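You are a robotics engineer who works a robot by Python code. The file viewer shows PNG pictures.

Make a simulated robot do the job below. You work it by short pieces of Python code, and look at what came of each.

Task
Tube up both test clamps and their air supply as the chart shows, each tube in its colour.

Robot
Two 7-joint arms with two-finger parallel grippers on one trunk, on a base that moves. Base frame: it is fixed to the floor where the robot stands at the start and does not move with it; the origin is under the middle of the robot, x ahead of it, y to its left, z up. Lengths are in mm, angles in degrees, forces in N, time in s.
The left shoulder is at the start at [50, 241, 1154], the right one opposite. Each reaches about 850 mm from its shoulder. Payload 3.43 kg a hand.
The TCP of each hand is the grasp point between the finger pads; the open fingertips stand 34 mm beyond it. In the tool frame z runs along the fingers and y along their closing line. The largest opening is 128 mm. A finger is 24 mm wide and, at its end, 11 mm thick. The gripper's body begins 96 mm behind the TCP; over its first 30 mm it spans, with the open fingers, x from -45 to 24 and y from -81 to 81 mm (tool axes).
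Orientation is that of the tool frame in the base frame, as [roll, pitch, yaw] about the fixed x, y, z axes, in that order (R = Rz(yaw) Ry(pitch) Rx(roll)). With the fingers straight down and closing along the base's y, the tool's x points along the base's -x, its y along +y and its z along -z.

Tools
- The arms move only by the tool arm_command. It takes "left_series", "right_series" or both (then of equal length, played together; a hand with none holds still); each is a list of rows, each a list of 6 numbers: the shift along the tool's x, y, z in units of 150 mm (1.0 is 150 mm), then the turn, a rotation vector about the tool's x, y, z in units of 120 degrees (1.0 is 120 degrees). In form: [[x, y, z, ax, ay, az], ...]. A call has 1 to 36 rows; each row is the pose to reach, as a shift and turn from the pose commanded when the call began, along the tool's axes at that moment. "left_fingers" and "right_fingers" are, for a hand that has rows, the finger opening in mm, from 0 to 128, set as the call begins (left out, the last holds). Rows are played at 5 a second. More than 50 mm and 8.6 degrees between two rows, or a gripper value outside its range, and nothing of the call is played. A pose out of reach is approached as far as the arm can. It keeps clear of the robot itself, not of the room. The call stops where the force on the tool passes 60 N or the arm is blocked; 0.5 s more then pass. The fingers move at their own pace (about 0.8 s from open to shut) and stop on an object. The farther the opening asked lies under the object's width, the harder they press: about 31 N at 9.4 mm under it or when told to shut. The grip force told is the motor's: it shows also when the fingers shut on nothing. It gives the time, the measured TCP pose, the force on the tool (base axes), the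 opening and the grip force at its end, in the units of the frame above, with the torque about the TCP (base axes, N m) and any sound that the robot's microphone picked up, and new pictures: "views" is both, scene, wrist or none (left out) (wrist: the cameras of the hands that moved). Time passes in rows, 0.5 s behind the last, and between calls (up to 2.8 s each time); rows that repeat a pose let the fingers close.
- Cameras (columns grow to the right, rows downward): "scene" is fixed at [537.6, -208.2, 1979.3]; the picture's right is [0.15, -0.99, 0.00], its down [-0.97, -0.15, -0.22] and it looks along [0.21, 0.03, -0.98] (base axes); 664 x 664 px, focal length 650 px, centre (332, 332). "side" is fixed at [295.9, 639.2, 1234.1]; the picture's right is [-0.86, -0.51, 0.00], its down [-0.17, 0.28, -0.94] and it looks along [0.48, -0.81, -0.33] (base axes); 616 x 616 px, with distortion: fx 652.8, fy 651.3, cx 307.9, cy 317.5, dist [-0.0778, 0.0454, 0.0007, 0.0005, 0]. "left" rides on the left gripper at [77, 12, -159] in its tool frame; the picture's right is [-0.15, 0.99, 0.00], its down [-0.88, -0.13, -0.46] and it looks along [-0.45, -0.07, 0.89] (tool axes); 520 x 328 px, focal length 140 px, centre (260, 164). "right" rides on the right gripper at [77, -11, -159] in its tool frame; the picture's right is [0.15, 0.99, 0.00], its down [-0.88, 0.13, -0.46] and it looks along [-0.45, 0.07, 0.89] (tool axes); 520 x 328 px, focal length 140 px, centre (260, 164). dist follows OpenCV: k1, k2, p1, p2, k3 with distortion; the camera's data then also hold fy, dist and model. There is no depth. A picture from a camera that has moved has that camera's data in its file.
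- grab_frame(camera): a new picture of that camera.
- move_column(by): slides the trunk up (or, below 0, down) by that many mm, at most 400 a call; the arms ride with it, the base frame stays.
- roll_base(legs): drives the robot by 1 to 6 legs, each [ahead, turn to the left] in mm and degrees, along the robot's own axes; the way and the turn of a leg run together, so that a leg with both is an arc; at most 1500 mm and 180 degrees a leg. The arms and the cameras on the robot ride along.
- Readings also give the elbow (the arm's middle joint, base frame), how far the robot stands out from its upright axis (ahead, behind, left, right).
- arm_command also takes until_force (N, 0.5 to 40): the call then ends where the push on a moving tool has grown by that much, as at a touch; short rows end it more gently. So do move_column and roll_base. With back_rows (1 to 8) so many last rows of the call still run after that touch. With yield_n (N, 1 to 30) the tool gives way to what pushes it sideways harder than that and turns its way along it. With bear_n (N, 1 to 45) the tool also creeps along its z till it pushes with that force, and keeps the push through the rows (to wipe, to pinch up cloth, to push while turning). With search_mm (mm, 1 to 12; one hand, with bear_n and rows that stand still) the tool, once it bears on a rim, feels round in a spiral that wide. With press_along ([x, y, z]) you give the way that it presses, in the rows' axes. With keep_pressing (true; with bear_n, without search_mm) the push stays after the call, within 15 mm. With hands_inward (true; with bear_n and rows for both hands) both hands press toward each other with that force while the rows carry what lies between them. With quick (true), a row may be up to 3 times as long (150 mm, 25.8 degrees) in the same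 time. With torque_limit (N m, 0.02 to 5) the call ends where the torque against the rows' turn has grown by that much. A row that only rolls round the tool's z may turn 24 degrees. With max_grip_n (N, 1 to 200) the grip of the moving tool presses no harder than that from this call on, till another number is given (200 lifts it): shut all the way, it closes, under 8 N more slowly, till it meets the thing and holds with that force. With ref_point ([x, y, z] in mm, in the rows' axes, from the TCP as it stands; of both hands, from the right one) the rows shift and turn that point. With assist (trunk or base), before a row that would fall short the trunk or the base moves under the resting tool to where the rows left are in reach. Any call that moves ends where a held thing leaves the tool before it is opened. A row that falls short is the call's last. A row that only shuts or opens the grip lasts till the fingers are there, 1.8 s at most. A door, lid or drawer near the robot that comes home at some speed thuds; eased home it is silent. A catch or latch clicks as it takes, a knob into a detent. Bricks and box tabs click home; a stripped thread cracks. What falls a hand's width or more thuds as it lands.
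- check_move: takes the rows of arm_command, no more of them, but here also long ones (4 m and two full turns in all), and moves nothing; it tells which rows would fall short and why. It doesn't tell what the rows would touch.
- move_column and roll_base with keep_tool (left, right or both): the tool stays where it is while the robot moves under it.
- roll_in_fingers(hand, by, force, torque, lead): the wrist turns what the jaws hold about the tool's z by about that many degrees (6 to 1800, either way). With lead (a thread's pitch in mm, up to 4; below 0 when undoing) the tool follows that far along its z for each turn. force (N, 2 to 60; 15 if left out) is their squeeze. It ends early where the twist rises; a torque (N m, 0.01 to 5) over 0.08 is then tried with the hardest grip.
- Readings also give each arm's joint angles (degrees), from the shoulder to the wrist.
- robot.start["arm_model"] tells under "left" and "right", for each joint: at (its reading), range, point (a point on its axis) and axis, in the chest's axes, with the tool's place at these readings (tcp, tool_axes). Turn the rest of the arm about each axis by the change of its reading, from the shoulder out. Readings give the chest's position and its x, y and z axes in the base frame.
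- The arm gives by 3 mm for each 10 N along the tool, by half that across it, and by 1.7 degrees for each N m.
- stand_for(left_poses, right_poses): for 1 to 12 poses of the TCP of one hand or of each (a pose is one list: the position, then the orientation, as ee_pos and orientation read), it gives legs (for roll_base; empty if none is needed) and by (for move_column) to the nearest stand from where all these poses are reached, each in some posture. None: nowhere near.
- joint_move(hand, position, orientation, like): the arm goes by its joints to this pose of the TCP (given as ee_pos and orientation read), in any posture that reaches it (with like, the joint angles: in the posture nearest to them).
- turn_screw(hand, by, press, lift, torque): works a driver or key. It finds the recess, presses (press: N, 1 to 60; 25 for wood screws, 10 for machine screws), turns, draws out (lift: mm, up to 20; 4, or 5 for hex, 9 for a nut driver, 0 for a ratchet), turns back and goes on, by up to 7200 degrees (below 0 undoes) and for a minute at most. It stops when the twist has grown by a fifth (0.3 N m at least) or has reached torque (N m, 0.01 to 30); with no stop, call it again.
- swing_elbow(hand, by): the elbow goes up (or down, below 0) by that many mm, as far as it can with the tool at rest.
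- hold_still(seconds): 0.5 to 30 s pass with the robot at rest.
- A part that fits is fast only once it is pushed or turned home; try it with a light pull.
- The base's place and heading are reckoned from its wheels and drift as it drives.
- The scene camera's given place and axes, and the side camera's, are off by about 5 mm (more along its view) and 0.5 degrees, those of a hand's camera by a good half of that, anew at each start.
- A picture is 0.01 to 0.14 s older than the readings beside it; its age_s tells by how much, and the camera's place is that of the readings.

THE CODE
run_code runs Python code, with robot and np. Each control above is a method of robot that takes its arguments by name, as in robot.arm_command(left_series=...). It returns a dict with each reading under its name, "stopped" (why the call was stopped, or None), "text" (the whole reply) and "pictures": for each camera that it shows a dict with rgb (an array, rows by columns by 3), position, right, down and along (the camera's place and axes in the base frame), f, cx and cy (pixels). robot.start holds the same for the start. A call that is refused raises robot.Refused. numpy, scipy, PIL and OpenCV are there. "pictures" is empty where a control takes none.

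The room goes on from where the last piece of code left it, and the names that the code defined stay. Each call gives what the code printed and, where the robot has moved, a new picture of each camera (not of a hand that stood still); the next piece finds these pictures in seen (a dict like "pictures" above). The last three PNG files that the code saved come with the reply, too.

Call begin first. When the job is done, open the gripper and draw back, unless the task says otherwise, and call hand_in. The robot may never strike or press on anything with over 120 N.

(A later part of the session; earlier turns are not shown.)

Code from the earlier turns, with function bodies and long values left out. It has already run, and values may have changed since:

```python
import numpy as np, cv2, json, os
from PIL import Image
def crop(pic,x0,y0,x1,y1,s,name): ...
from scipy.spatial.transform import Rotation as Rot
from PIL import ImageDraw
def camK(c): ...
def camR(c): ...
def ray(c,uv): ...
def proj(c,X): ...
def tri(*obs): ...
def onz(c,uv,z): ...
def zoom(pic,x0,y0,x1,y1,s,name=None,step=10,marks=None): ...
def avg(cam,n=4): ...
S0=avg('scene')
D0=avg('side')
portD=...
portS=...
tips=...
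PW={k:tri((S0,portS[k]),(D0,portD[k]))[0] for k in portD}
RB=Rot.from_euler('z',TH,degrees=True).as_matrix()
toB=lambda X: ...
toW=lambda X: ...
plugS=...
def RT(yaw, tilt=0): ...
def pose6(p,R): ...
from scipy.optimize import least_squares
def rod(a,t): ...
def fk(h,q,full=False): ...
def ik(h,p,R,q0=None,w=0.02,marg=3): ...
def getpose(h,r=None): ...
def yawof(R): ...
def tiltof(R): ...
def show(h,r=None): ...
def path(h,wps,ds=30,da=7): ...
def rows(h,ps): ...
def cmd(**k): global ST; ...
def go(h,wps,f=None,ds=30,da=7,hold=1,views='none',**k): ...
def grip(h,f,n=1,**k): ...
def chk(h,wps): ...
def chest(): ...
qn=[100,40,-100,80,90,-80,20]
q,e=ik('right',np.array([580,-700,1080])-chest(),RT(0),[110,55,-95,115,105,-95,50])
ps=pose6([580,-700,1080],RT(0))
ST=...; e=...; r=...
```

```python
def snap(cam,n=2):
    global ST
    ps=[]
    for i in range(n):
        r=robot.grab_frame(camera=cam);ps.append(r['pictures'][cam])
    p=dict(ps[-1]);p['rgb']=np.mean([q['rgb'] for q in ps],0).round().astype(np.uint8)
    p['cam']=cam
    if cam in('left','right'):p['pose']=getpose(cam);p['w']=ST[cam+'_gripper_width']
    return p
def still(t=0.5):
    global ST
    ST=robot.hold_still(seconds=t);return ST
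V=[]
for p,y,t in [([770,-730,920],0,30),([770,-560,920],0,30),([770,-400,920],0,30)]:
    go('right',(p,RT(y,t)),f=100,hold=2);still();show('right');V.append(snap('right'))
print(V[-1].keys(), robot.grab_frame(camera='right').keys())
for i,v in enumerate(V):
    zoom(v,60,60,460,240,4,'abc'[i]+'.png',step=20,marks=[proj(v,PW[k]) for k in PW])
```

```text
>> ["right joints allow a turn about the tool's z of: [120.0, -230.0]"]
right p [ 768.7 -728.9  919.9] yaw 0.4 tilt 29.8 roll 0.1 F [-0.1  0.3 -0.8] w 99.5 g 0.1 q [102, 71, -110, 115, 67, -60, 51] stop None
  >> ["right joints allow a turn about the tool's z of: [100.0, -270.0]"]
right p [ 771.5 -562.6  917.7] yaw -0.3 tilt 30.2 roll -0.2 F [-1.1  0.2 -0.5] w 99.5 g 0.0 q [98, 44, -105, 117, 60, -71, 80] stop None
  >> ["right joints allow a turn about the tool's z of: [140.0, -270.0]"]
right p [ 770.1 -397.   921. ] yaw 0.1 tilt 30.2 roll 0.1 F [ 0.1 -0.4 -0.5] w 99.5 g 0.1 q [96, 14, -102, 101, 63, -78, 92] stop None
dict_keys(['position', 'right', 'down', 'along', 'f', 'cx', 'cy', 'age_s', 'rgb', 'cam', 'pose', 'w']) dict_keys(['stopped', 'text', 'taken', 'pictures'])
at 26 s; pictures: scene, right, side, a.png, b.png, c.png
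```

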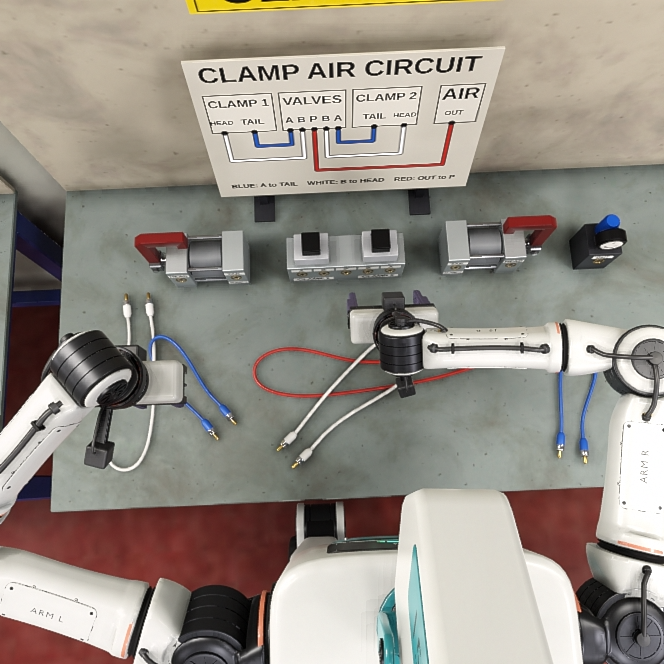

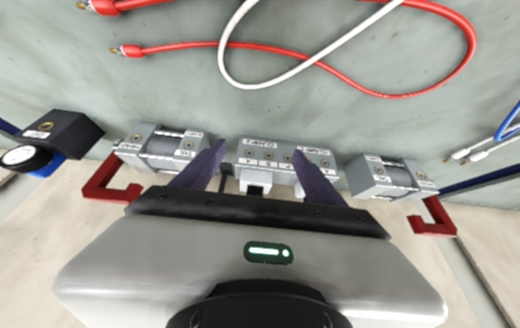

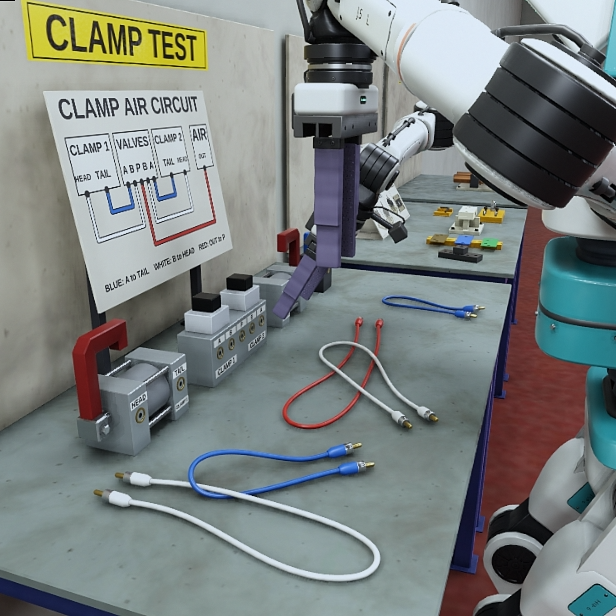

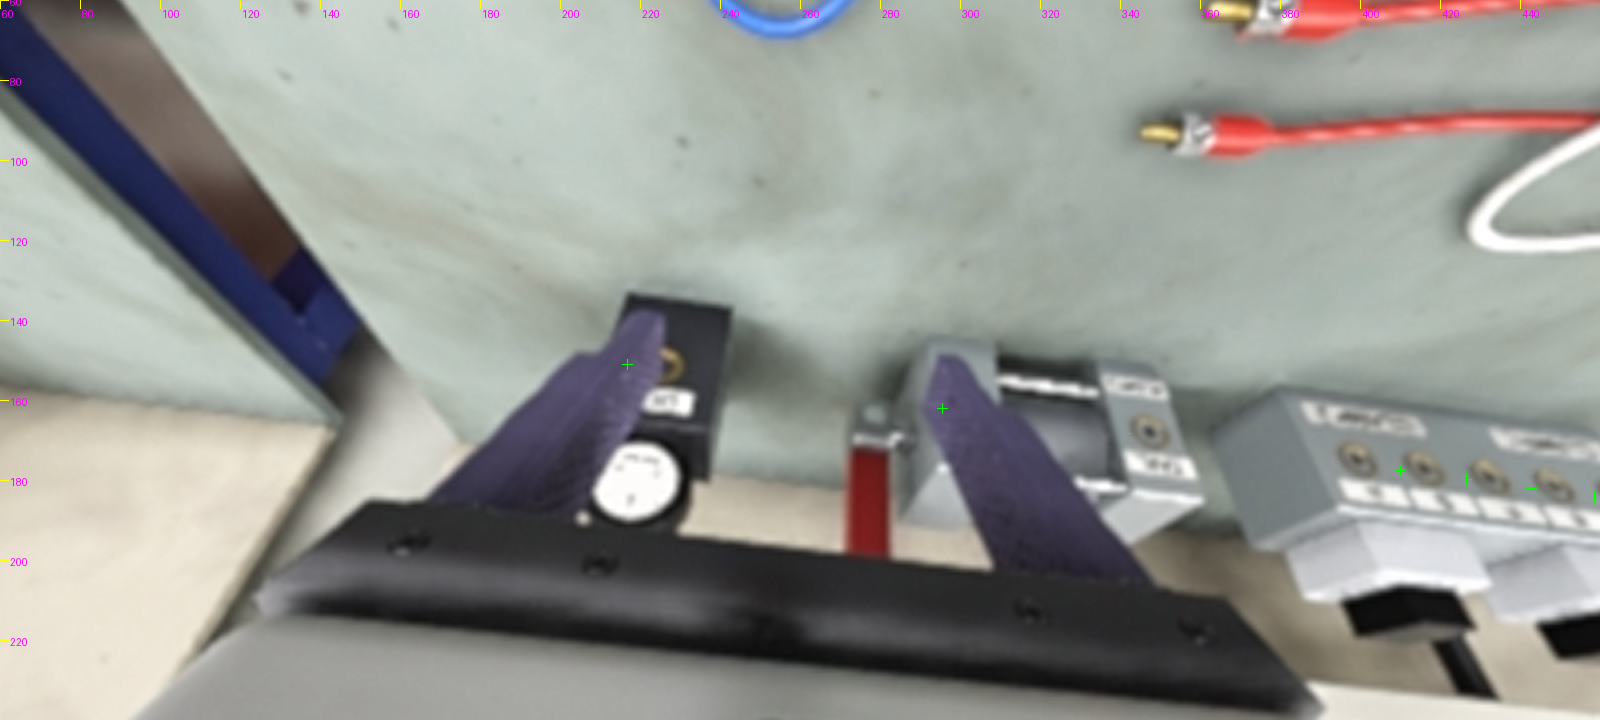

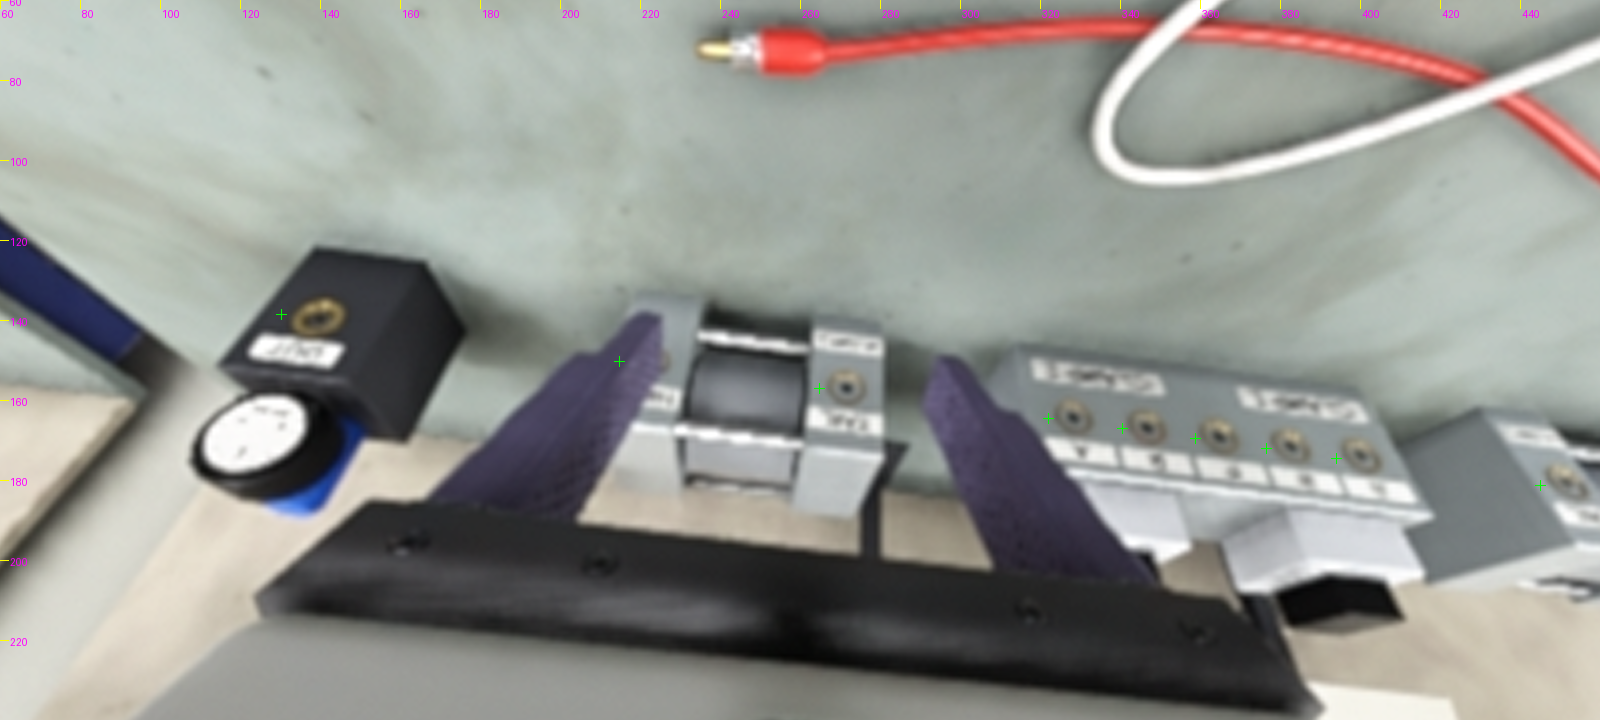

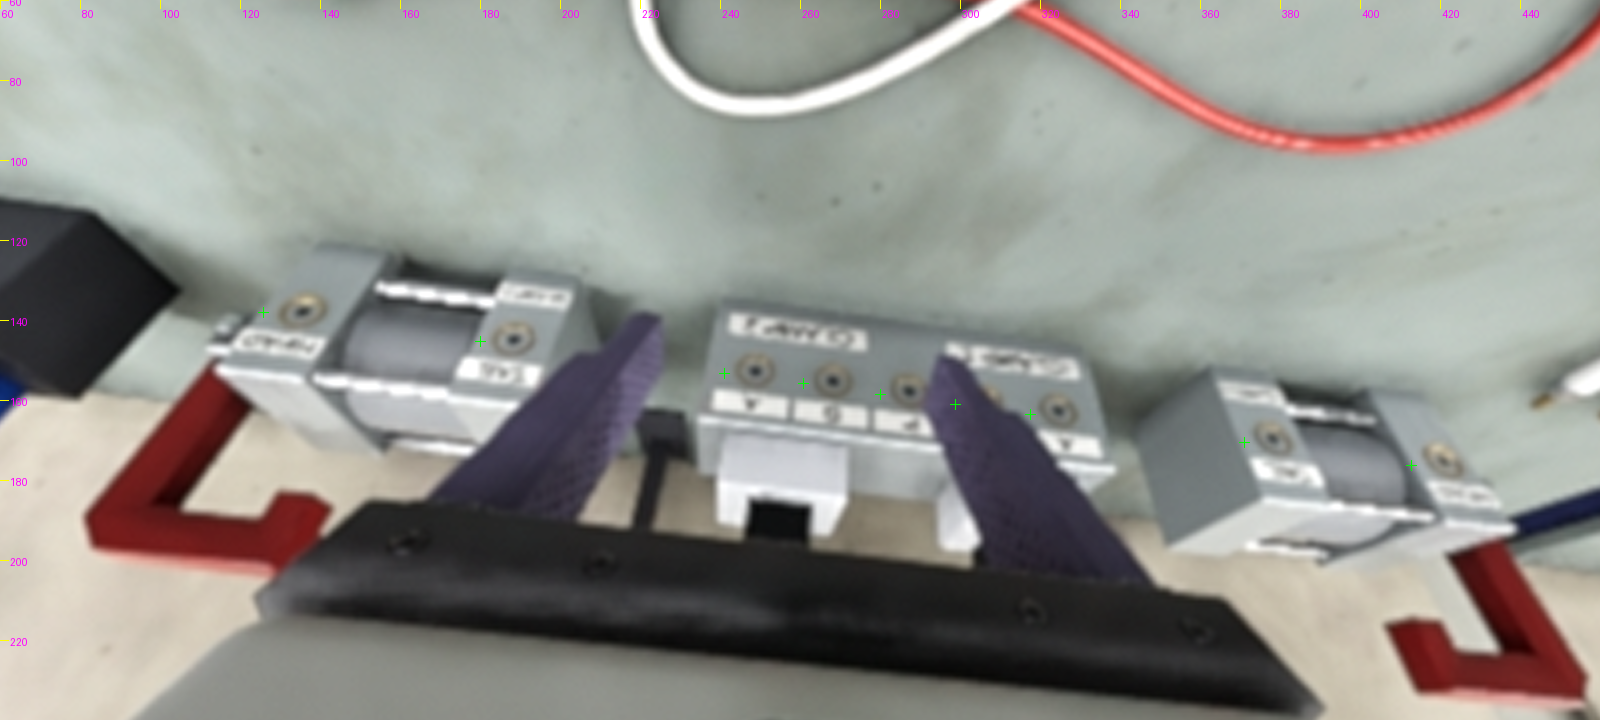

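```python
def cmd(**k):
    global ST
    r=robot.arm_command(**k);ST=r
    ex=[l for l in r['text'].split('\n') if not l.startswith(('time','left_','right_','trunk travel','robot x','stands out','chest','left joints allow','right joints allow'))]
    if ex:print('  >>',ex)
    return r
for p,y,t in [([770,-450,930],35,20),([780,-500,905],0,0),([770,-620,930],-35,20),([780,-700,905],0,0),([760,-700,930],35,40)]:
    go('right',(p,RT(y,t)),f=128,hold=2);still();show('right');V.append(snap('right'))
go('right',([620,-780,1000],RT(0,0)),f=40);show('right')
for p,y,t in [([770,-60,920],0,30),([770,-200,920],0,30),([770,-350,920],0,30),([770,-260,930],-35,20),([780,-230,905],0,0),([770,-130,930],35,20),([780,-80,905],0,0),([760,-80,930],-35,40)]:
    go('left',(p,RT(y,t)),f=128,hold=2);still();show('left');V.append(snap('left'))
go('left',([620,0,1000],RT(0,0)),f=40);show('left')
```

```text
right p [ 770.6 -450.   931.2] yaw 35.2 tilt 20.0 roll 0.1 F [ 0.3 -0.6 -0.2] w 127.4 g 0.0 q [97, 30, -98, 101, 83, -68, 37] stop None
right p [ 778.1 -501.6  905.2] yaw -0.2 tilt -0.2 roll -0.3 F [-0.3  0.6  0.4] w 127.4 g 0.1 q [96, 23, -100, 81, 96, -83, 56] stop None
right p [ 770.6 -619.5  930.1] yaw -35.0 tilt 19.6 roll 0.3 F [-0.6  0.1 -0.9] w 127.4 g 0.1 q [104, 42, -108, 105, 78, -82, 99] stop None
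right p [ 778.7 -701.3  904.8] yaw 0.0 tilt 0.2 roll -0.1 F [0.4 0.5 0.2] w 127.4 g 0.1 q [100, 49, -106, 85, 97, -81, 34] stop None
right p [ 761.7 -699.1  930. ] yaw 35.1 tilt 39.6 roll -0.0 F [-0.2 -0.7 -0.4] w 127.4 g 0.1 q [94, 80, -102, 113, 89, -43, -2] stop None
right p [ 618.8 -779.9  998.9] yaw 0.2 tilt 0.2 roll 0.0 F [-0.9  0.7  0. ] w 40.4 g 0.0 q [105, 82, -91, 117, 98, -101, 35] stop None
left p [768.5 -60.8 920.2] yaw -0.0 tilt 30.1 roll -0.3 F [ 0.5 -0.3 -0.4] w 127.3 g 0.1 q [94, 71, -100, 116, 65, -63, 52] stop None
left p [ 773.3 -201.6  920. ] yaw 0.2 tilt 29.8 roll 0.0 F [-0.2 -0.7 -0.9] w 127.3 g 0.1 q [93, 48, -101, 117, 59, -72, 76] stop None
left p [ 768.1 -346.1  918.8] yaw -0.1 tilt 30.3 roll 0.1 F [1.1 0.8 1.2] w 127.3 g 0.0 q [91, 22, -98, 107, 58, -81, 89] stop None
left p [ 769.3 -261.9  931.5] yaw -34.8 tilt 19.9 roll -0.1 F [1.4 0.6 0. ] w 127.3 g 0.1 q [94, 42, -96, 106, 82, -69, 31] stop None
left p [ 779.  -229.   905.3] yaw -0.3 tilt -0.1 roll -0.3 F [-0.8 -0.5 -0.1] w 127.3 g 0.1 q [93, 31, -98, 84, 93, -83, 52] stop None
left p [ 768.7 -133.1  932.2] yaw 35.1 tilt 20.5 roll 0.3 F [ 0.7 -0.4 -0.5] w 127.3 g 0.0 q [99, 47, -103, 106, 74, -84, 96] stop None
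left p [782.7 -77.5 903.6] yaw 0.1 tilt -0.3 roll -0.2 F [ 0.3  0.6 -0.7] w 127.3 g 0.0 q [95, 49, -103, 83, 95, -82, 34] stop None
left p [758.7 -82.3 930.8] yaw -35.1 tilt 40.3 roll 0.2 F [0.2 0.4 0. ] w 127.3 g 0.0 q [88, 81, -98, 114, 87, -41, -2] stop None
left p [6.2150e+02 4.0000e-01 1.0001e+03] yaw 0.3 tilt -0.1 roll 0.3 F [0.5 0.  0.1] w 39.8 g 0.1 q [100, 82, -87, 117, 97, -101, 36] stop None
at 62 s; pictures: scene, right, left, side
```

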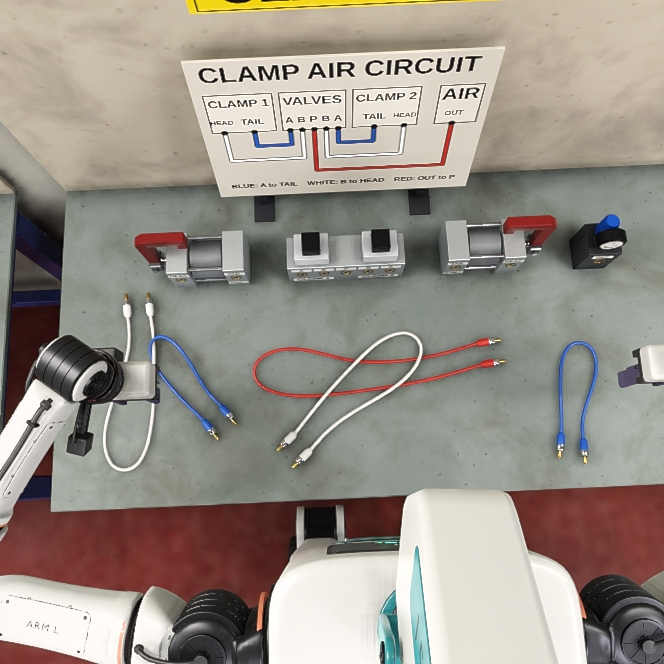

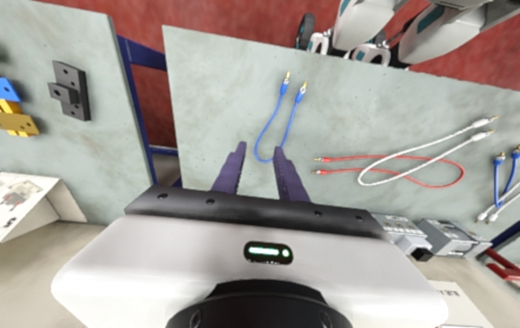

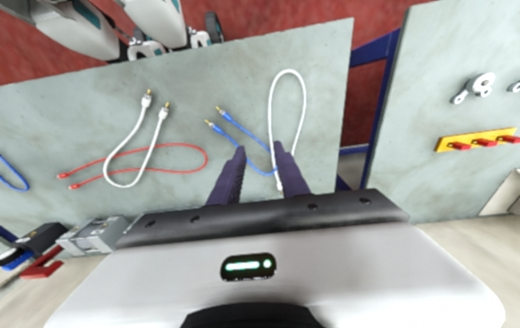

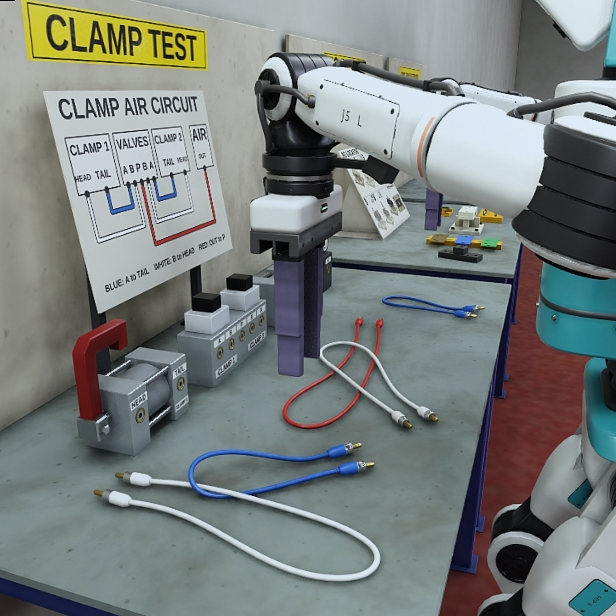

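```python
np.set_printoptions(suppress=True,linewidth=160)
PV=dict(H1=300,T1=200,A1=80,B1=40,P=0,B2=-40,A2=-80,T2=-200,H2=-300,OUT=-460)
def rect(c,o,e1,e2,half=22,res=0.25):
    g=np.arange(-half,half+1e-6,res);a,b=np.meshgrid(g,g)
    X=np.array(o)+a[...,None]*np.array(e1)+b[...,None]*np.array(e2)
    uv=proj(c,toW(X.reshape(-1,3))).reshape(a.shape+(2,)).astype(np.float32)
    return cv2.remap(c['rgb'],uv[...,0],uv[...,1],cv2.INTER_CUBIC),g
def findring(c,o):
    im,g=rect(c,o,[0,-1,0],[0,0,-1]);f=im.astype(np.float32)
    yl=np.minimum(f[...,0],f[...,1]*1.15)-f[...,2]
    t=np.arange(-12,12.01,.25);a,b=np.meshgrid(t,t);rr=np.hypot(a,b)
    T=cv2.GaussianBlur(((rr<9)&(rr>5)).astype(np.float32),(0,0),5)
    m=cv2.matchTemplate(yl,T,cv2.TM_CCOEFF_NORMED);j,i=np.unravel_index(m.argmax(),m.shape)
    X=np.array(o)+np.array([0,-g[i+48],-g[j+48]])
    return proj(c,toW(X)),m.max(),im,(i+48,j+48),X
OBS=[];tiles=[]
for n,c in enumerate(V):
    for k,v in PV.items():
        o=[851,-347+15+v,851];uv=proj(c,toW(o))
        if (toW(o)-c['position'])@c['along']<50 or not(10<uv[0]<510 and 10<uv[1]<300) or abs(toB(c['position'])[1]-o[1])>330:continue
        uv,s,im,ij,X=findring(c,o)
        if s>0.6:
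            OBS.append((n,k,uv,s));im=im.copy();cv2.circle(im,ij,36,(0,255,0),1);cv2.putText(im,'%d %s %.2f'%(n,k,s),(2,14),0,0.5,(255,0,255),1);tiles.append(cv2.resize(im,(130,130)))
print(len(OBS))
while len(tiles)%11:tiles.append(tiles[0]*0)
Image.fromarray(np.vstack([np.hstack(tiles[i:i+11]) for i in range(0,len(tiles),11)])).save('a.png')
```

```text
29
at 62 s; pictures: a.png
```

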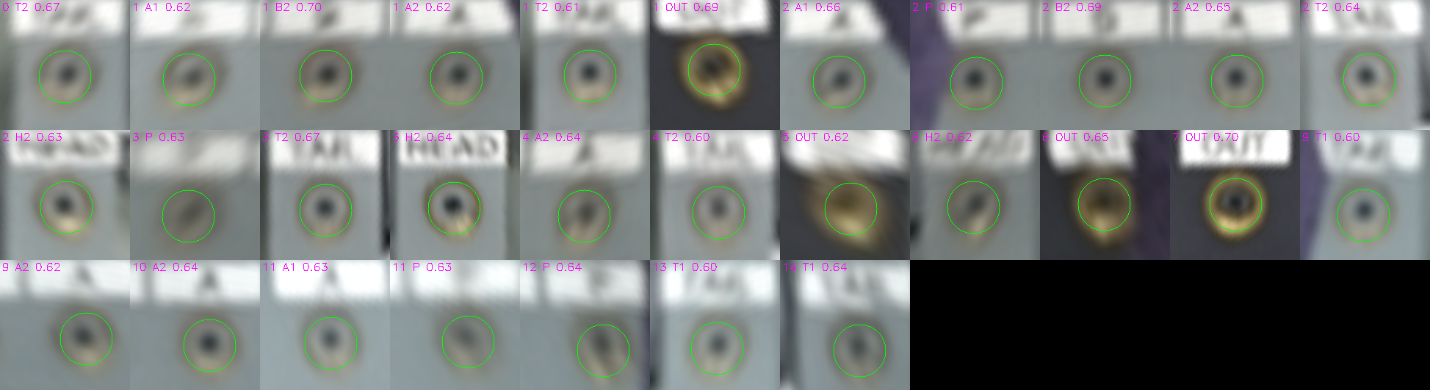

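```python
def finddot(c,o,half=22,rad=7):
    im,g=rect(c,o,[0,-1,0],[0,0,-1],half);f=im.astype(np.float32)[...,0]
    d=cv2.GaussianBlur(f,(0,0),18)-cv2.GaussianBlur(f,(0,0),7)
    a,b=np.meshgrid(g,g);d2=np.where(np.hypot(a,b)<rad,d,-1e3);j,i=np.unravel_index(d2.argmax(),d.shape)
    X=np.array(o)+np.array([0,-g[i],-g[j]])
    yl=(im[...,0].astype(float)-im[...,2]);rr=np.hypot(a-g[i],b-g[j]);yy=yl[(rr>5)&(rr<9)].mean()-yl[(rr>12)&(rr<14)].mean()
    return proj(c,toW(X)),d[j,i],yy,im,(i,j),X
def camfix(c,x):
    c=dict(c);R=camR(c);R2=Rot.from_rotvec(np.radians(x[3:6])).as_matrix()@R
    c['position']=c['position']+R.T@x[:3];c['right'],c['down'],c['along']=R2;return c
def portpos(x,k):
    return np.array([x[0]-PV[k]*np.radians(x[3]),x[1]+PV[k],x[2]+PV[k]*np.radians(x[4])])
xb=np.r_[851,-333,849,0,0,np.zeros(12),np.zeros(3)]
for it in range(2):
    OBS=[];tiles=[]
    for n,c0 in enumerate(V):
        c=camfix(c0,xb[5:11] if c0['cam']=='left' else xb[11:17])
        for k,v in PV.items():
            o=portpos(xb,k)+(xb[17:20] if c0['cam']=='left' else 0);uv=proj(c,toW(o))
            if (toW(o)-c['position'])@c['along']<50 or not(10<uv[0]<510 and 10<uv[1]<300) or abs(toB(c['position'])[1]-o[1])>330:continue
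            uv,s,yy,im,ij,X=finddot(c,o,rad=9 if it==0 else 4)
            if s>7 and yy>6:
                OBS.append((n,k,uv,s));im=im.copy();cv2.circle(im,ij,36,(0,255,0),1);cv2.putText(im,'%d %s %.0f'%(n,k,s),(2,14),0,0.5,(255,0,255),1);tiles.append(cv2.resize(im,(120,120)))
    def res(x):
        out=[]
        for n,k,uv,s in OBS:
            L=V[n]['cam']=='left';c=camfix(V[n],x[5:11] if L else x[11:17])
            out+=list((proj(c,toW(portpos(x,k)+(x[17:20] if L else 0)))-uv)/0.35)
        pr=np.r_[x[5:8]/2.5,x[8:11]/.3,x[11:14]/2.5,x[14:17]/.3,x[17:20]/1.5,x[4]/0.1]
        return np.r_[out,pr]
    s=least_squares(res,xb,loss='soft_l1');xb=s.x
    print(len(OBS),xb.round(2),'rms',np.sqrt(np.mean(s.fun[:2*len(OBS)]**2))*.35)
print(np.sqrt(np.diag(np.linalg.inv(s.jac.T@s.jac))).round(2))
for n in range(len(V)):
    e=[s.fun[2*i:2*i+2]*.35 for i,o in enumerate(OBS) if o[0]==n]
    if e:print(n,len(e),np.mean(e,0).round(2),np.std(e,0).round(2))
while len(tiles)%12:tiles.append(tiles[0]*0)
Image.fromarray(np.vstack([np.hstack(tiles[i:i+12]) for i in range(0,len(tiles),12)])).save('a.png')
```

```text
83 [ 848.9  -332.39  847.68    0.36   -0.01    0.07   -0.04    4.45    0.08   -0.03    0.02    0.73    0.75   -1.35   -0.17    0.03    0.04    0.04   -1.23
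    0.92] rms 0.3363384513606261
90 [ 849.02 -332.42  848.04    0.33   -0.05    0.35    0.99    4.36   -0.07   -0.01    0.      0.48    1.4    -1.33   -0.24   -0.      0.05   -0.2    -0.98
    1.08] rms 0.3581444432406912
[0.45 0.45 0.76 0.08 0.06 0.52 0.81 0.56 0.12 0.08 0.06 0.58 0.93 0.56 0.13 0.1  0.06 0.63 0.6  0.97]
0 3 [-0.64 -0.08] [0.73 0.05]
1 7 [ 0.24 -0.26] [0.11 0.14]
2 7 [-0.31  0.1 ] [0.22 0.07]
3 7 [-0.02  0.1 ] [0.32 0.23]
4 5 [0.35 0.07] [0.41 0.14]
5 6 [0.12 0.04] [0.11 0.08]
6 3 [-0.46 -0.34] [0.13 0.17]
7 3 [0.3  0.36] [0.25 0.09]
8 6 [-0.02  0.04] [0.05 0.08]
9 6 [-0.17 -0.18] [0.23 0.09]
10 8 [0.51 0.69] [0.23 0.08]
11 7 [-0.09 -0.64] [0.11 0.13]
12 6 [-0.11  0.27] [0.28 0.17]
13 7 [-0.12 -0.11] [0.07 0.08]
14 5 [ 0.21 -0.16] [0.16 0.28]
15 4 [-0.05  0.31] [0.13 0.23]
at 62 s; pictures: a.png
```

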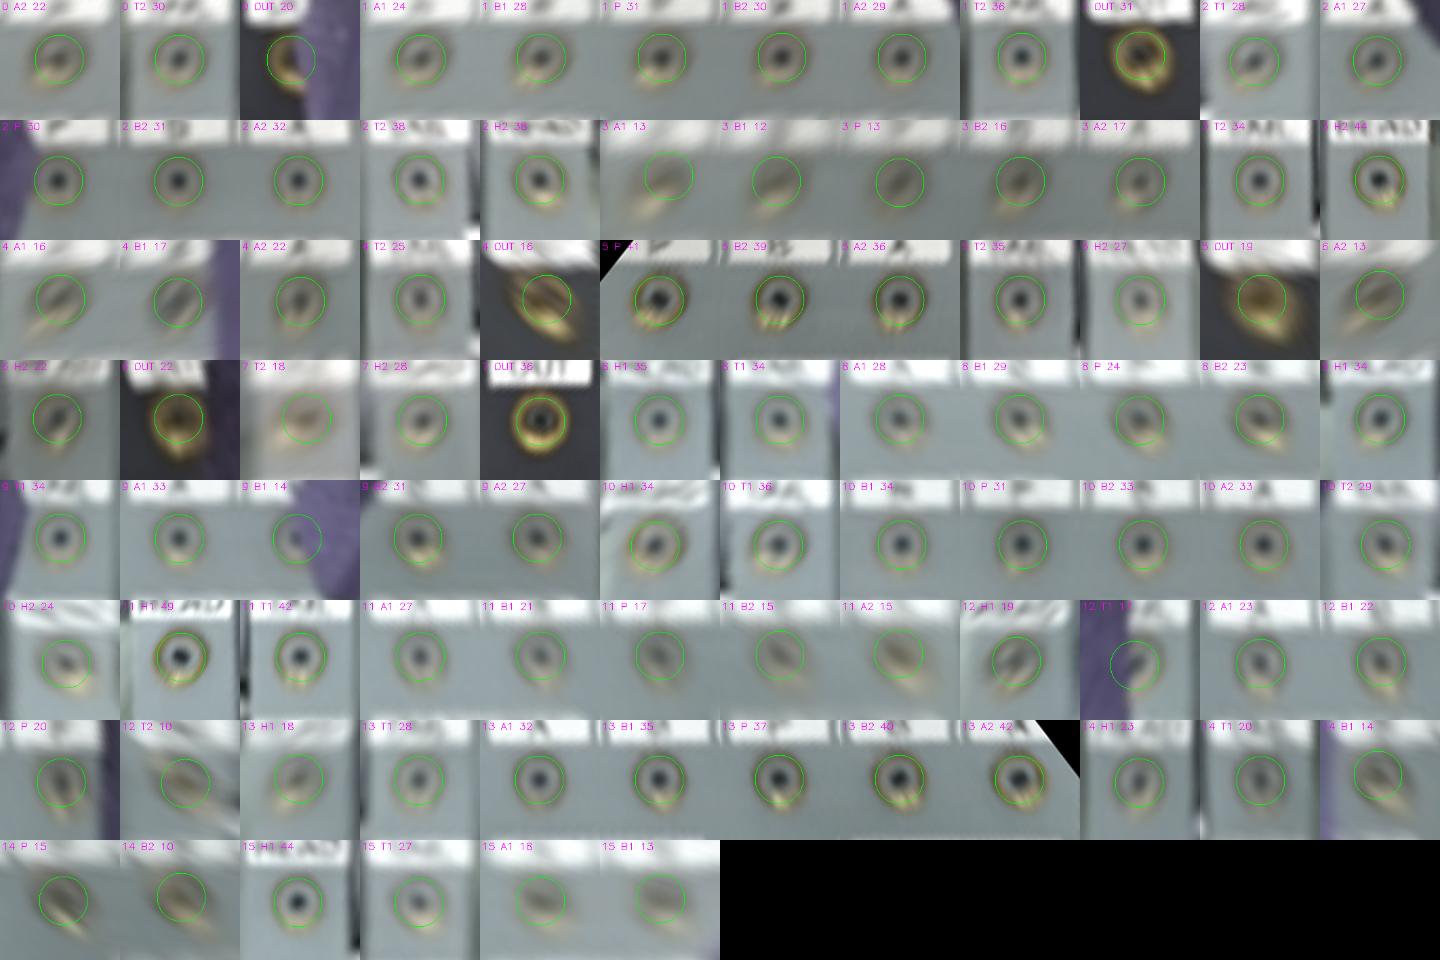

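```python
go('right',([640,-860,850],RT(0,0)),f=20,hold=2);show('right')
go('right',([640,-860,826],RT(0,0)),ds=1.5,until_force=2.5);show('right');print(ST['text'])
go('right',([640,-860,950],RT(0,0)));
go('left',([680,130,850],RT(0,0)),f=20,hold=2);show('left')
go('left',([680,130,826],RT(0,0)),ds=1.5,until_force=2.5);show('left')
Dt=snap('side');Lt=snap('left');pt=getpose('left')
go('left',([680,130,950],RT(0,0)));
zoom(Dt,150,450,300,616,6,'a.png');zoom(Lt,200,110,320,210,8,'b.png')
```

```text
right p [ 639.6 -859.7  849.9] yaw -0.1 tilt -0.0 roll -0.2 F [-0.3 -0.6 -0.1] w 19.9 g 0.0 q [83, 84, -97, 103, 86, -77, 20] stop None
  >> ["stopped in row 13 (right hand): the force on the tool changed by as much as was asked; the commanded pose now lies on the row's line, as far along as the tool got"]
right p [ 640.  -858.6  833.9] yaw -0.3 tilt 0.0 roll 0.3 F [0.1 0.3 1. ] w 19.9 g 0.0 q [81, 83, -98, 102, 86, -74, 19] stop stopped in row 13 (right hand): the force on the tool changed by as much as was asked; the commanded pose now lies on the row's line, as far along as the tool got
time: 66.7
left_ee_pos: [609.5, 120.4, 999.8]
left_orientation: [179.8, -0.2, -168.7]
left_ft_force: [0.4, 0.1, -0.3]
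left_torque: [-0.01, -0.02, 0.0]
left_gripper_width: 39.8
left_grasp_force: 0.1
left_joint angles: [100.1, 81.8, -87.0, 116.6, 97.2, -101.1, 35.8]
left_elbow: [335.4, 223.2, 1177.2]
right_ee_pos: [793.2, -719.4, 833.9]
right_orientation: [179.7, 0.0, -169.2]
right_ft_force: [0.0, 0.3, 1.0]
right_torque: [-0.04, 0.01, -0.01]
right_gripper_width: 19.9
right_grasp_force: 0.0
right_joint angles: [81.4, 83.2, -97.8, 101.9, 85.8, -74.1, 19.4]
right_elbow: [533.1, -848.9, 1149.9]
right joints allow a turn about the tool's z of: [150.0, -190.0]
trunk travel left (down, up): [-336.0, 65.0]
robot x, y, heading: [325.7, -334.2, 11.1]
stands out: [429.0, 280.0, 607.0, 603.0]
chest position: [327.2, -333.0, 1164.0]
chest axes: [[0.9816, 0.1909, 0.0], [-0.1909, 0.9816, 0.0], [0.0, 0.0, 1.0]]
stopped in row 13 (right hand): the force on the tool changed by as much as was asked; the commanded pose now lies on the row's line, as far along as the tool got
left p [680.9 128.5 852.7] yaw 0.1 tilt -0.0 roll -0.2 F [ 0.3 -0.3  0.2] w 19.5 g 0.2 q [82, 78, -95, 86, 89, -78, 8] stop None
  >> ["stopped in row 14 (left hand): the force on the tool changed by as much as was asked; the commanded pose now lies on the row's line, as far along as the tool got"]
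left p [680.1 129.9 834.4] yaw 0.1 tilt 0.1 roll -0.1 F [0.2 0.4 0.3] w 19.8 g 0.0 q [80, 78, -95, 86, 89, -75, 8] stop stopped in row 14 (left hand): the force on the tool changed by as much as was asked; the commanded pose now lies on the row's line, as far along as the tool got
at 75 s; pictures: scene, right, left, side, a.png, b.png
```

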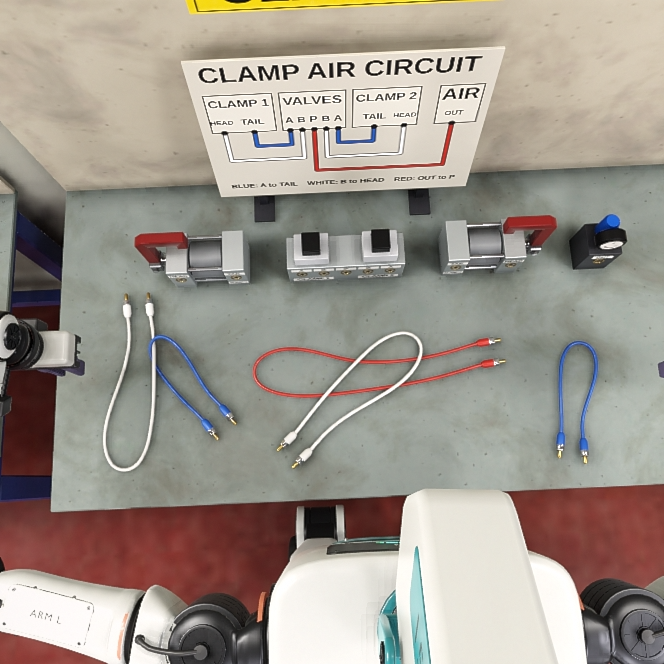

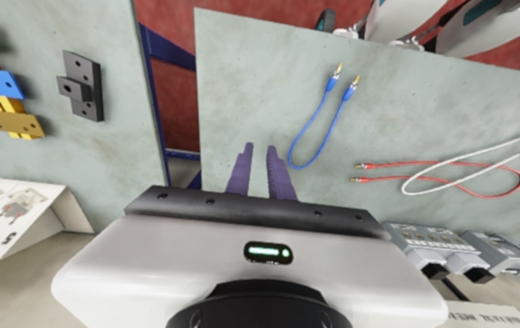

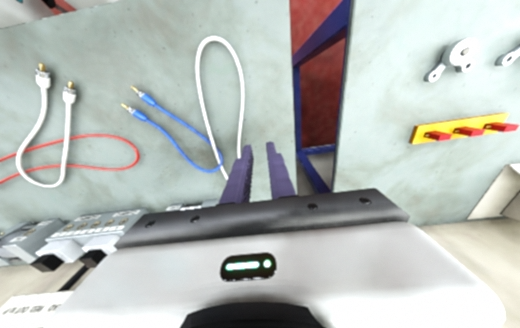

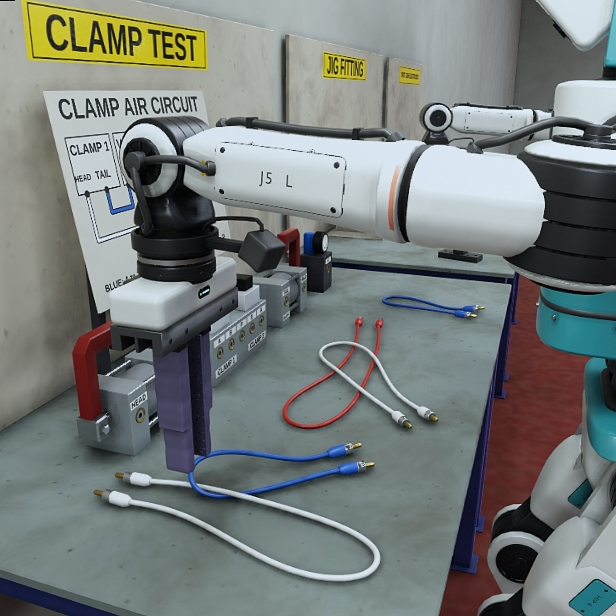

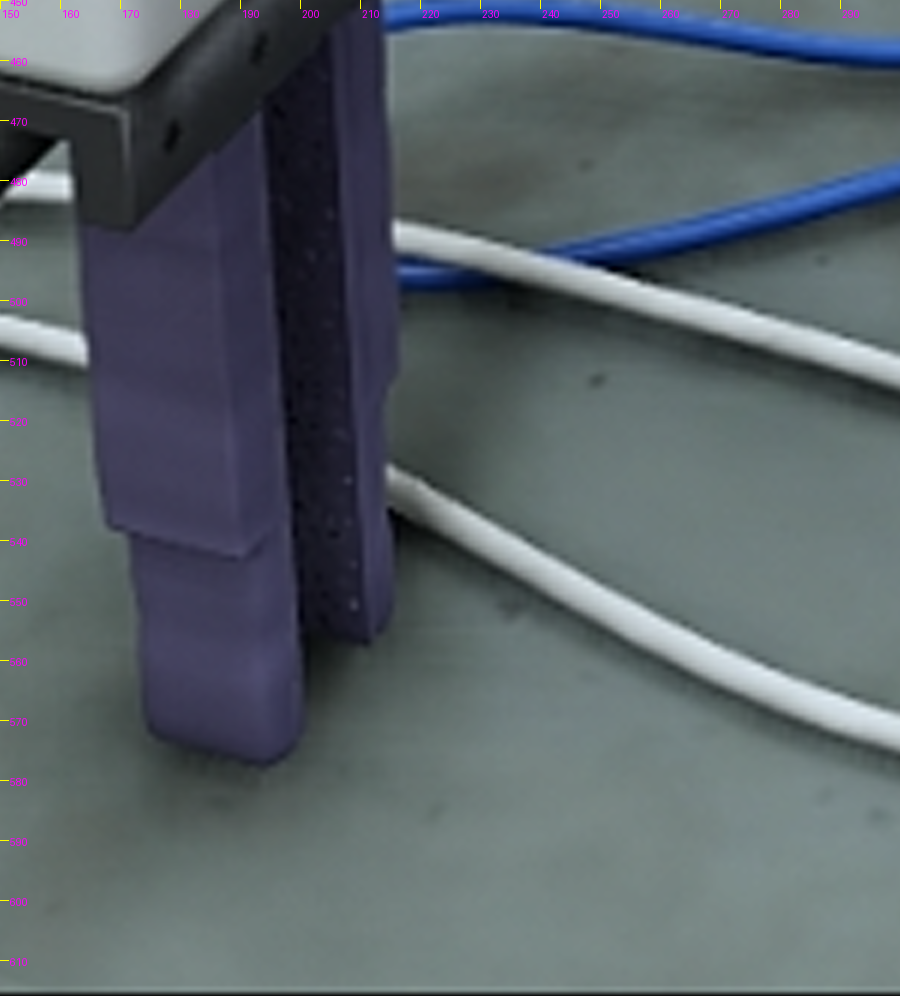

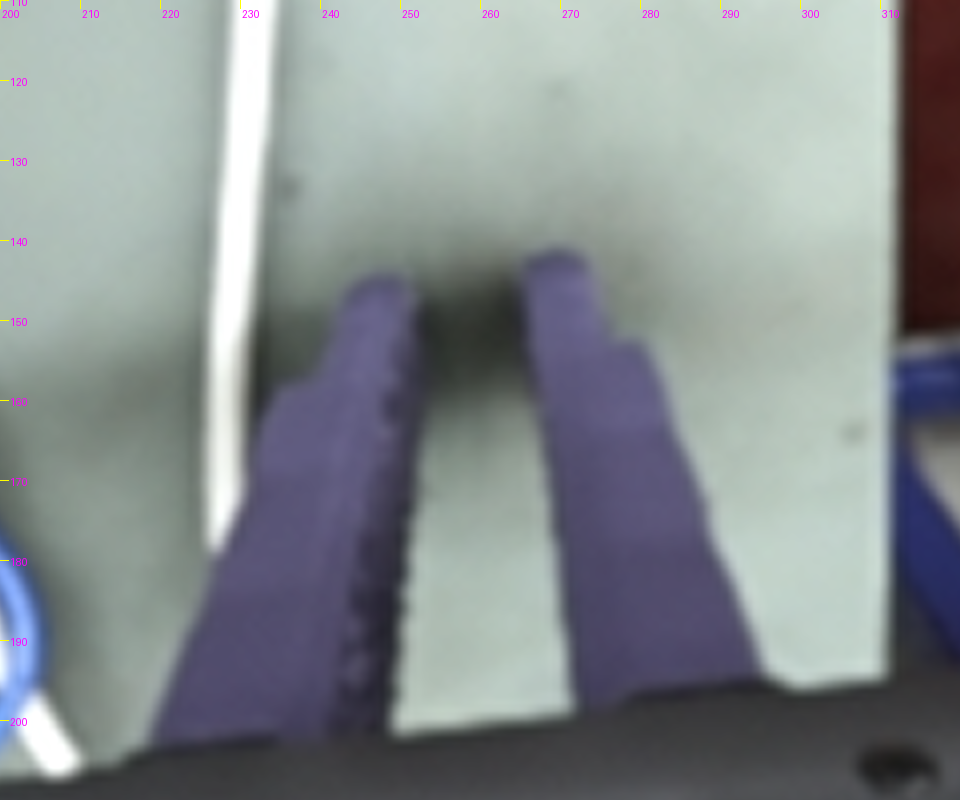

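```python
V.append(Lt);V.append(snap('left'));V.append(snap('right'))
S0['cam']='scene';D0['cam']='side'
# first: rigid shift of fixed cameras into the arm frame
def fixedcam(c,x,g):
    c=camfix(c,x);Rg=Rot.from_euler('z',g[2],degrees=True).as_matrix();c0=toW([851,-347,0])
    c['position']=Rg@(c['position']-c0)+c0+toW([g[0],g[1],0])
    for a in('right','down','along'):c[a]=Rg@c[a]
    return c
def res0(x):
    out=[]
    for k in PV:
        X=toW(portpos(xb,k));out+=list((proj(fixedcam(S0,x[:6],x[12:]),X)-portS[k])/.3)+list((proj(fixedcam(D0,x[6:12],x[12:]),X)-portD[k])/.3)
    return np.r_[out,x[:3]/5,x[3:6]/.4,x[6:9]/5,x[9:12]/.4,x[12:14]/20,x[14]/1]
xf=least_squares(res0,np.zeros(15)).x;print(xf.round(2))
def speck(c,o,rad):
    im,g=rect(c,o,[0,-1,0],[-1,0,0],half=14,res=.5);f=im.astype(np.float32).mean(2)
    d=(cv2.GaussianBlur(f,(0,0),8)-cv2.GaussianBlur(f,(0,0),2.5))/f.mean()*200
    a,b=np.meshgrid(g,g);d2=np.where(np.hypot(a,b)<rad,d,-1e3);j,i=np.unravel_index(d2.argmax(),d.shape)
    ok=np.hypot(g[i],g[j])<rad-.8 and f.std()/f.mean()<0.045 and im[...,1].mean()>im[...,2].mean()-8 and f.mean()>80
    X=np.array(o)+np.array([-g[j],-g[i],0]);return proj(c,toW(X)),d[j,i] if ok else 0,X
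Sc=fixedcam(S0,xf[:6],xf[12:]);Dc=fixedcam(D0,xf[6:12],xf[12:])
f=S0['rgb'].astype(np.float32).mean(2);d=cv2.GaussianBlur(f,(0,0),2.5)-cv2.GaussianBlur(f,(0,0),.8)
mx=(d==cv2.dilate(d,np.ones((9,9))))&(d>4)
SP=[]
for j,i in zip(*np.nonzero(mx)):
    X=toB(onz(Sc,(i,j),800))
    if 465<X[0]<835 and -880<X[1]<185:
        uv,s,X=speck(Sc,X,4)
        if s>4:SP.append((uv,X))
print(len(SP))
from scipy.sparse import lil_matrix
NV=len(V)
x=np.r_[xb,xf,np.array([p[1][:2] for p in SP]).ravel(),np.zeros(3*NV)];iS=35;iV=35+2*len(SP)
def cams(x):
    cs=[]
    for n,c in enumerate(V):
        L=c['cam']=='left';c=camfix(c,x[5:11] if L else x[11:17]);c['position']=c['position']-(toW(x[17:20]) if L else 0)+x[iV+3*n:iV+3*n+3];cs.append(c)
    return cs+[fixedcam(S0,x[20:26],x[32:35]),fixedcam(D0,x[26:32],x[32:35])]
for it in range(2):
    cs=cams(x);O={n:[] for n in range(NV+2)}
    for n,k,uv,s in OBS:
        if s>20 and not(k=='OUT' and n==0):O[n].append((list(PV).index(k),uv))
    for i,k in enumerate(PV):O[NV].append((i,portS[k]));O[NV+1].append((i,portD[k]))
    for m,(uv,_) in enumerate(SP):
        O[NV].append((10+m,uv));X=np.r_[x[iS+2*m:iS+2*m+2],800]
        for n,c in enumerate(cs):
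            if n==NV:continue
            dd=toW(X)-c['position'];u=proj(c,toW(X))
            if dd@c['along']<40 or (n<NV and(np.linalg.norm(dd)>400 or not(8<u[0]<512 and 8<u[1]<180))) or (n>NV and not(5<u[0]<610 and 5<u[1]<610)):continue
            uv2,s,_=speck(c,X,(7 if it==0 else 3.5)*(1.3 if n>NV else 1))
            if s>3.5:O[n].append((10+m,uv2))
    def res(x):
        cs=cams(x);Pts=toW(np.vstack([[portpos(x,k) for k in PV],np.c_[x[iS:iV].reshape(-1,2),np.full(len(SP),800.)]]));out=[]
        for n,c in enumerate(cs):
            if O[n]:out.append(((np.atleast_2d(proj(c,Pts[[o[0] for o in O[n]]]))-np.array([o[1] for o in O[n]]))/.25).ravel())
        y=x[20:35]
        return np.r_[np.concatenate(out),x[5:8]/2.5,x[8:11]/.3,x[11:14]/2.5,x[14:17]/.3,x[17:20]/1.,x[4]/0.05,y[:3]/5,y[3:6]/.4,y[6:9]/5,y[9:12]/.4,y[12:14]/20,y[14]/1,x[iV:]/.6]
    s=least_squares(res,x,loss='cauchy',f_scale=2,max_nfev=15);x=s.x
    print([len(O[n]) for n in O],np.median(np.abs(s.fun))*.25);print(x[:20].round(2),x[20:35].round(2))
XC=x.copy();print(np.sqrt(np.diag(np.linalg.inv(s.jac.T@s.jac)))[:20].round(2));print(x[iV:].reshape(-1,3).round(1).tolist())
```

```text
[ 0.33 -0.81  0.08 -0.09  0.29 -0.22  0.6   3.9  -0.02  0.01  0.06  0.27 -3.32 10.54  0.37]
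110
[15, 26, 28, 12, 23, 21, 23, 21, 23, 25, 23, 20, 22, 23, 23, 14, 6, 11, 14, 120, 88] 0.07975396659458056
[ 848.92 -333.09  850.06    0.37    0.01    0.43    0.76    3.99    0.07    0.     -0.02    0.15    1.93   -2.86   -0.07    0.09    0.     -0.33   -0.29
   -0.39] [ 2.2  -1.09 -0.59 -0.14  0.46 -0.26  0.15  1.14 -2.81  0.08  0.09  0.21 -4.2   8.35  0.41]
[15, 26, 29, 13, 23, 21, 24, 19, 23, 23, 23, 20, 23, 24, 24, 14, 6, 12, 14, 120, 90] 0.05296937650253142
[ 848.9  -333.05  850.05    0.37    0.      0.42    0.87    4.01    0.06    0.01   -0.01    0.11    1.97   -2.79   -0.08    0.07    0.01   -0.17   -0.39
   -0.36] [ 2.25 -1.12 -0.68 -0.14  0.46 -0.26  0.14  1.08 -2.93  0.08  0.1   0.21 -4.27  8.45  0.42]
[0.52 0.57 0.11 0.05 0.02 0.71 0.69 0.68 0.05 0.04 0.04 0.58 0.48 0.42 0.06 0.04 0.04 0.67 0.74 0.73]
[[0.1, -0.5, -0.0], [-0.1, 0.6, -0.7], [1.0, -0.4, -0.2], [-0.2, -0.1, 0.5], [-0.6, 0.2, 0.3], [0.1, 0.3, 0.3], [-0.4, -0.7, -0.1], [-0.1, 0.2, 0.7], [-0.1, -0.1, 0.1], [-1.2, -0.2, 0.2], [0.8, 1.1, 0.8], [-0.9, 0.5, -0.7], [0.2, -0.1, 0.3], [0.4, -0.4, -0.2], [-0.1, 0.4, 0.1], [0.6, -0.4, 0.6], [-1.1, 0.1, -1.1], [0.9, -0.3, -0.3], [0.5, 0.0, -0.3]]
at 75 s; pictures: none, as the robot has not moved
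```

```python
def cal(c,cam=None):
    cam=cam or c['cam'];x=XC
    if cam=='scene':return fixedcam(c,x[20:26],x[32:35])
    if cam=='side':return fixedcam(c,x[26:32],x[32:35])
    return camfix(c,x[5:11] if cam=='left' else x[11:17])
def look(cam,n=2):return cal(snap(cam,n))
PORT={k:portpos(XC,k) for k in PV};YAW0=XC[3]
print({k:v.round(1).tolist() for k,v in PORT.items()})
def ortho(c,u0,u1,v0,v1,z=808,res=1.,name=None,step=50,marks=None):
    # picture: up = +u, left = +v
    us=np.arange(u1,u0,-res);vs=np.arange(v1,v0,-res);VV,UU=np.meshgrid(vs,us)
    Xc=(toW(np.c_[UU.ravel(),VV.ravel(),np.full(UU.size,z)])-c['position'])@camR(c).T
    xn=Xc[:,0]/Xc[:,2];yn=Xc[:,1]/Xc[:,2];k=c.get('dist',np.zeros(5));r2=xn*xn+yn*yn;rad=1+k[0]*r2+k[1]*r2*r2
    xd=xn*rad+2*k[2]*xn*yn+k[3]*(r2+2*xn*xn);yd=yn*rad+k[2]*(r2+2*yn*yn)+2*k[3]*xn*yn
    mx=(xd*c['f']+c['cx']).reshape(UU.shape).astype(np.float32);my=(yd*c.get('fy',c['f'])+c['cy']).reshape(UU.shape).astype(np.float32)
    mx[Xc[:,2].reshape(UU.shape)<1]=-10
    I=Image.fromarray(cv2.remap(c['rgb'],mx,my,cv2.INTER_CUBIC));d=ImageDraw.Draw(I,'RGBA')
    for v in np.arange(np.ceil(v0/step)*step,v1,step):
        X=(v1-v)/res;d.line([(X,0),(X,I.size[1])],fill=(0,0,0,45));d.text((X+2,2),'%d'%v,fill=(255,0,255))
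    for u in np.arange(np.ceil(u0/step)*step,u1,step):
        Y=(u1-u)/res;d.line([(0,Y),(I.size[0],Y)],fill=(0,0,0,45));d.text((2,Y+1),'%d'%u,fill=(255,0,255))
    for m in (marks if marks is not None else []):
        X,Y=(v1-m[1])/res,(u1-m[0])/res;d.line([(X-6,Y),(X+6,Y)],fill=(0,255,0));d.line([(X,Y-6),(X,Y+6)],fill=(0,255,0))
    if name:I.save(name)
    return I
Sc=cal(S0);Dc=cal(D0)
ortho(Sc,430,960,-950,220,806,0.8,'a.png')
for k,(a,b) in plugS.items():
    t=toB(onz(Sc,a,808));bk=toB(onz(Sc,b,808));dd=t-bk
    print(k,t.round(1),bk.round(1),np.linalg.norm(dd).round(1),np.degrees(np.arctan2(dd[1],dd[0])).round())
for k,(a,b) in tips.items():
    X,r=tri((Sc,a),(Dc,b));print(k,toB(X).round(1),r)
```

```text
{'H1': [846.9, -33.0, 850.1], 'T1': [847.6, -133.0, 850.1], 'A1': [848.4, -253.0, 850.1], 'B1': [848.6, -293.0, 850.1], 'P': [848.9, -333.0, 850.1], 'B2': [849.2, -373.0, 850.1], 'A2': [849.4, -413.0, 850.1], 'T2': [850.2, -533.0, 850.0], 'H2': [850.9, -633.0, 850.0], 'OUT': [851.9, -793.0, 850.0]}
w1a [838.7  80.3 808. ] [791.   75.8 808. ] 47.8 5.0
w1b [839.1  38.8 808. ] [792.8  33.9 808. ] 46.6 6.0
b1a [559.5 -92.9 808. ] [596.4 -65.9 808. ] 45.7 -144.0
b1b [ 585.7 -124.6  808. ] [621.8 -96.8 808. ] 45.5 -142.0
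w2a [ 536.2 -198.1  808. ] [ 566.5 -230.9  808. ] 44.6 133.0
w2b [ 505.3 -224.   808. ] [ 536.3 -258.5  808. ] 46.4 132.0
ra [ 722. -613.  808.] [ 716.8 -567.4  808. ] 45.8 -84.0
rb [ 682.  -617.9  808. ] [ 677.5 -572.2  808. ] 45.9 -84.0
b2a [ 504.3 -695.   808. ] [ 549.8 -703.8  808. ] 46.4 169.0
b2b [ 492.9 -740.   808. ] [ 537.8 -741.1  808. ] 44.9 179.0
w1a [838.   79.6 810.6] [array([-0. , -0.1]), array([0.1, 0. ])]
w1b [839.   38.6 808.3] [array([0., 0.]), array([-0.1, -0. ])]
b1a [559.1 -92.9 807.4] [array([0. , 0.2]), array([-0.4, -0.1])]
b1b [ 584.8 -125.3  811.7] [array([0.1, 0.3]), array([-0.5, -0.1])]
w2a [ 536.3 -198.1  808.5] [array([-0., -0.]), array([0.1, 0. ])]
w2b [ 505.5 -224.2  811.5] [array([-0. , -0.2]), array([0.2, 0. ])]
w1a_back [791.5  76.2 807.1] [array([-0.1, -0.2]), array([0.3, 0.1])]
b1a_back [596.3 -65.8 807.2] [array([0., 0.]), array([-0.1, -0. ])]
at 75 s; pictures: a.png
```

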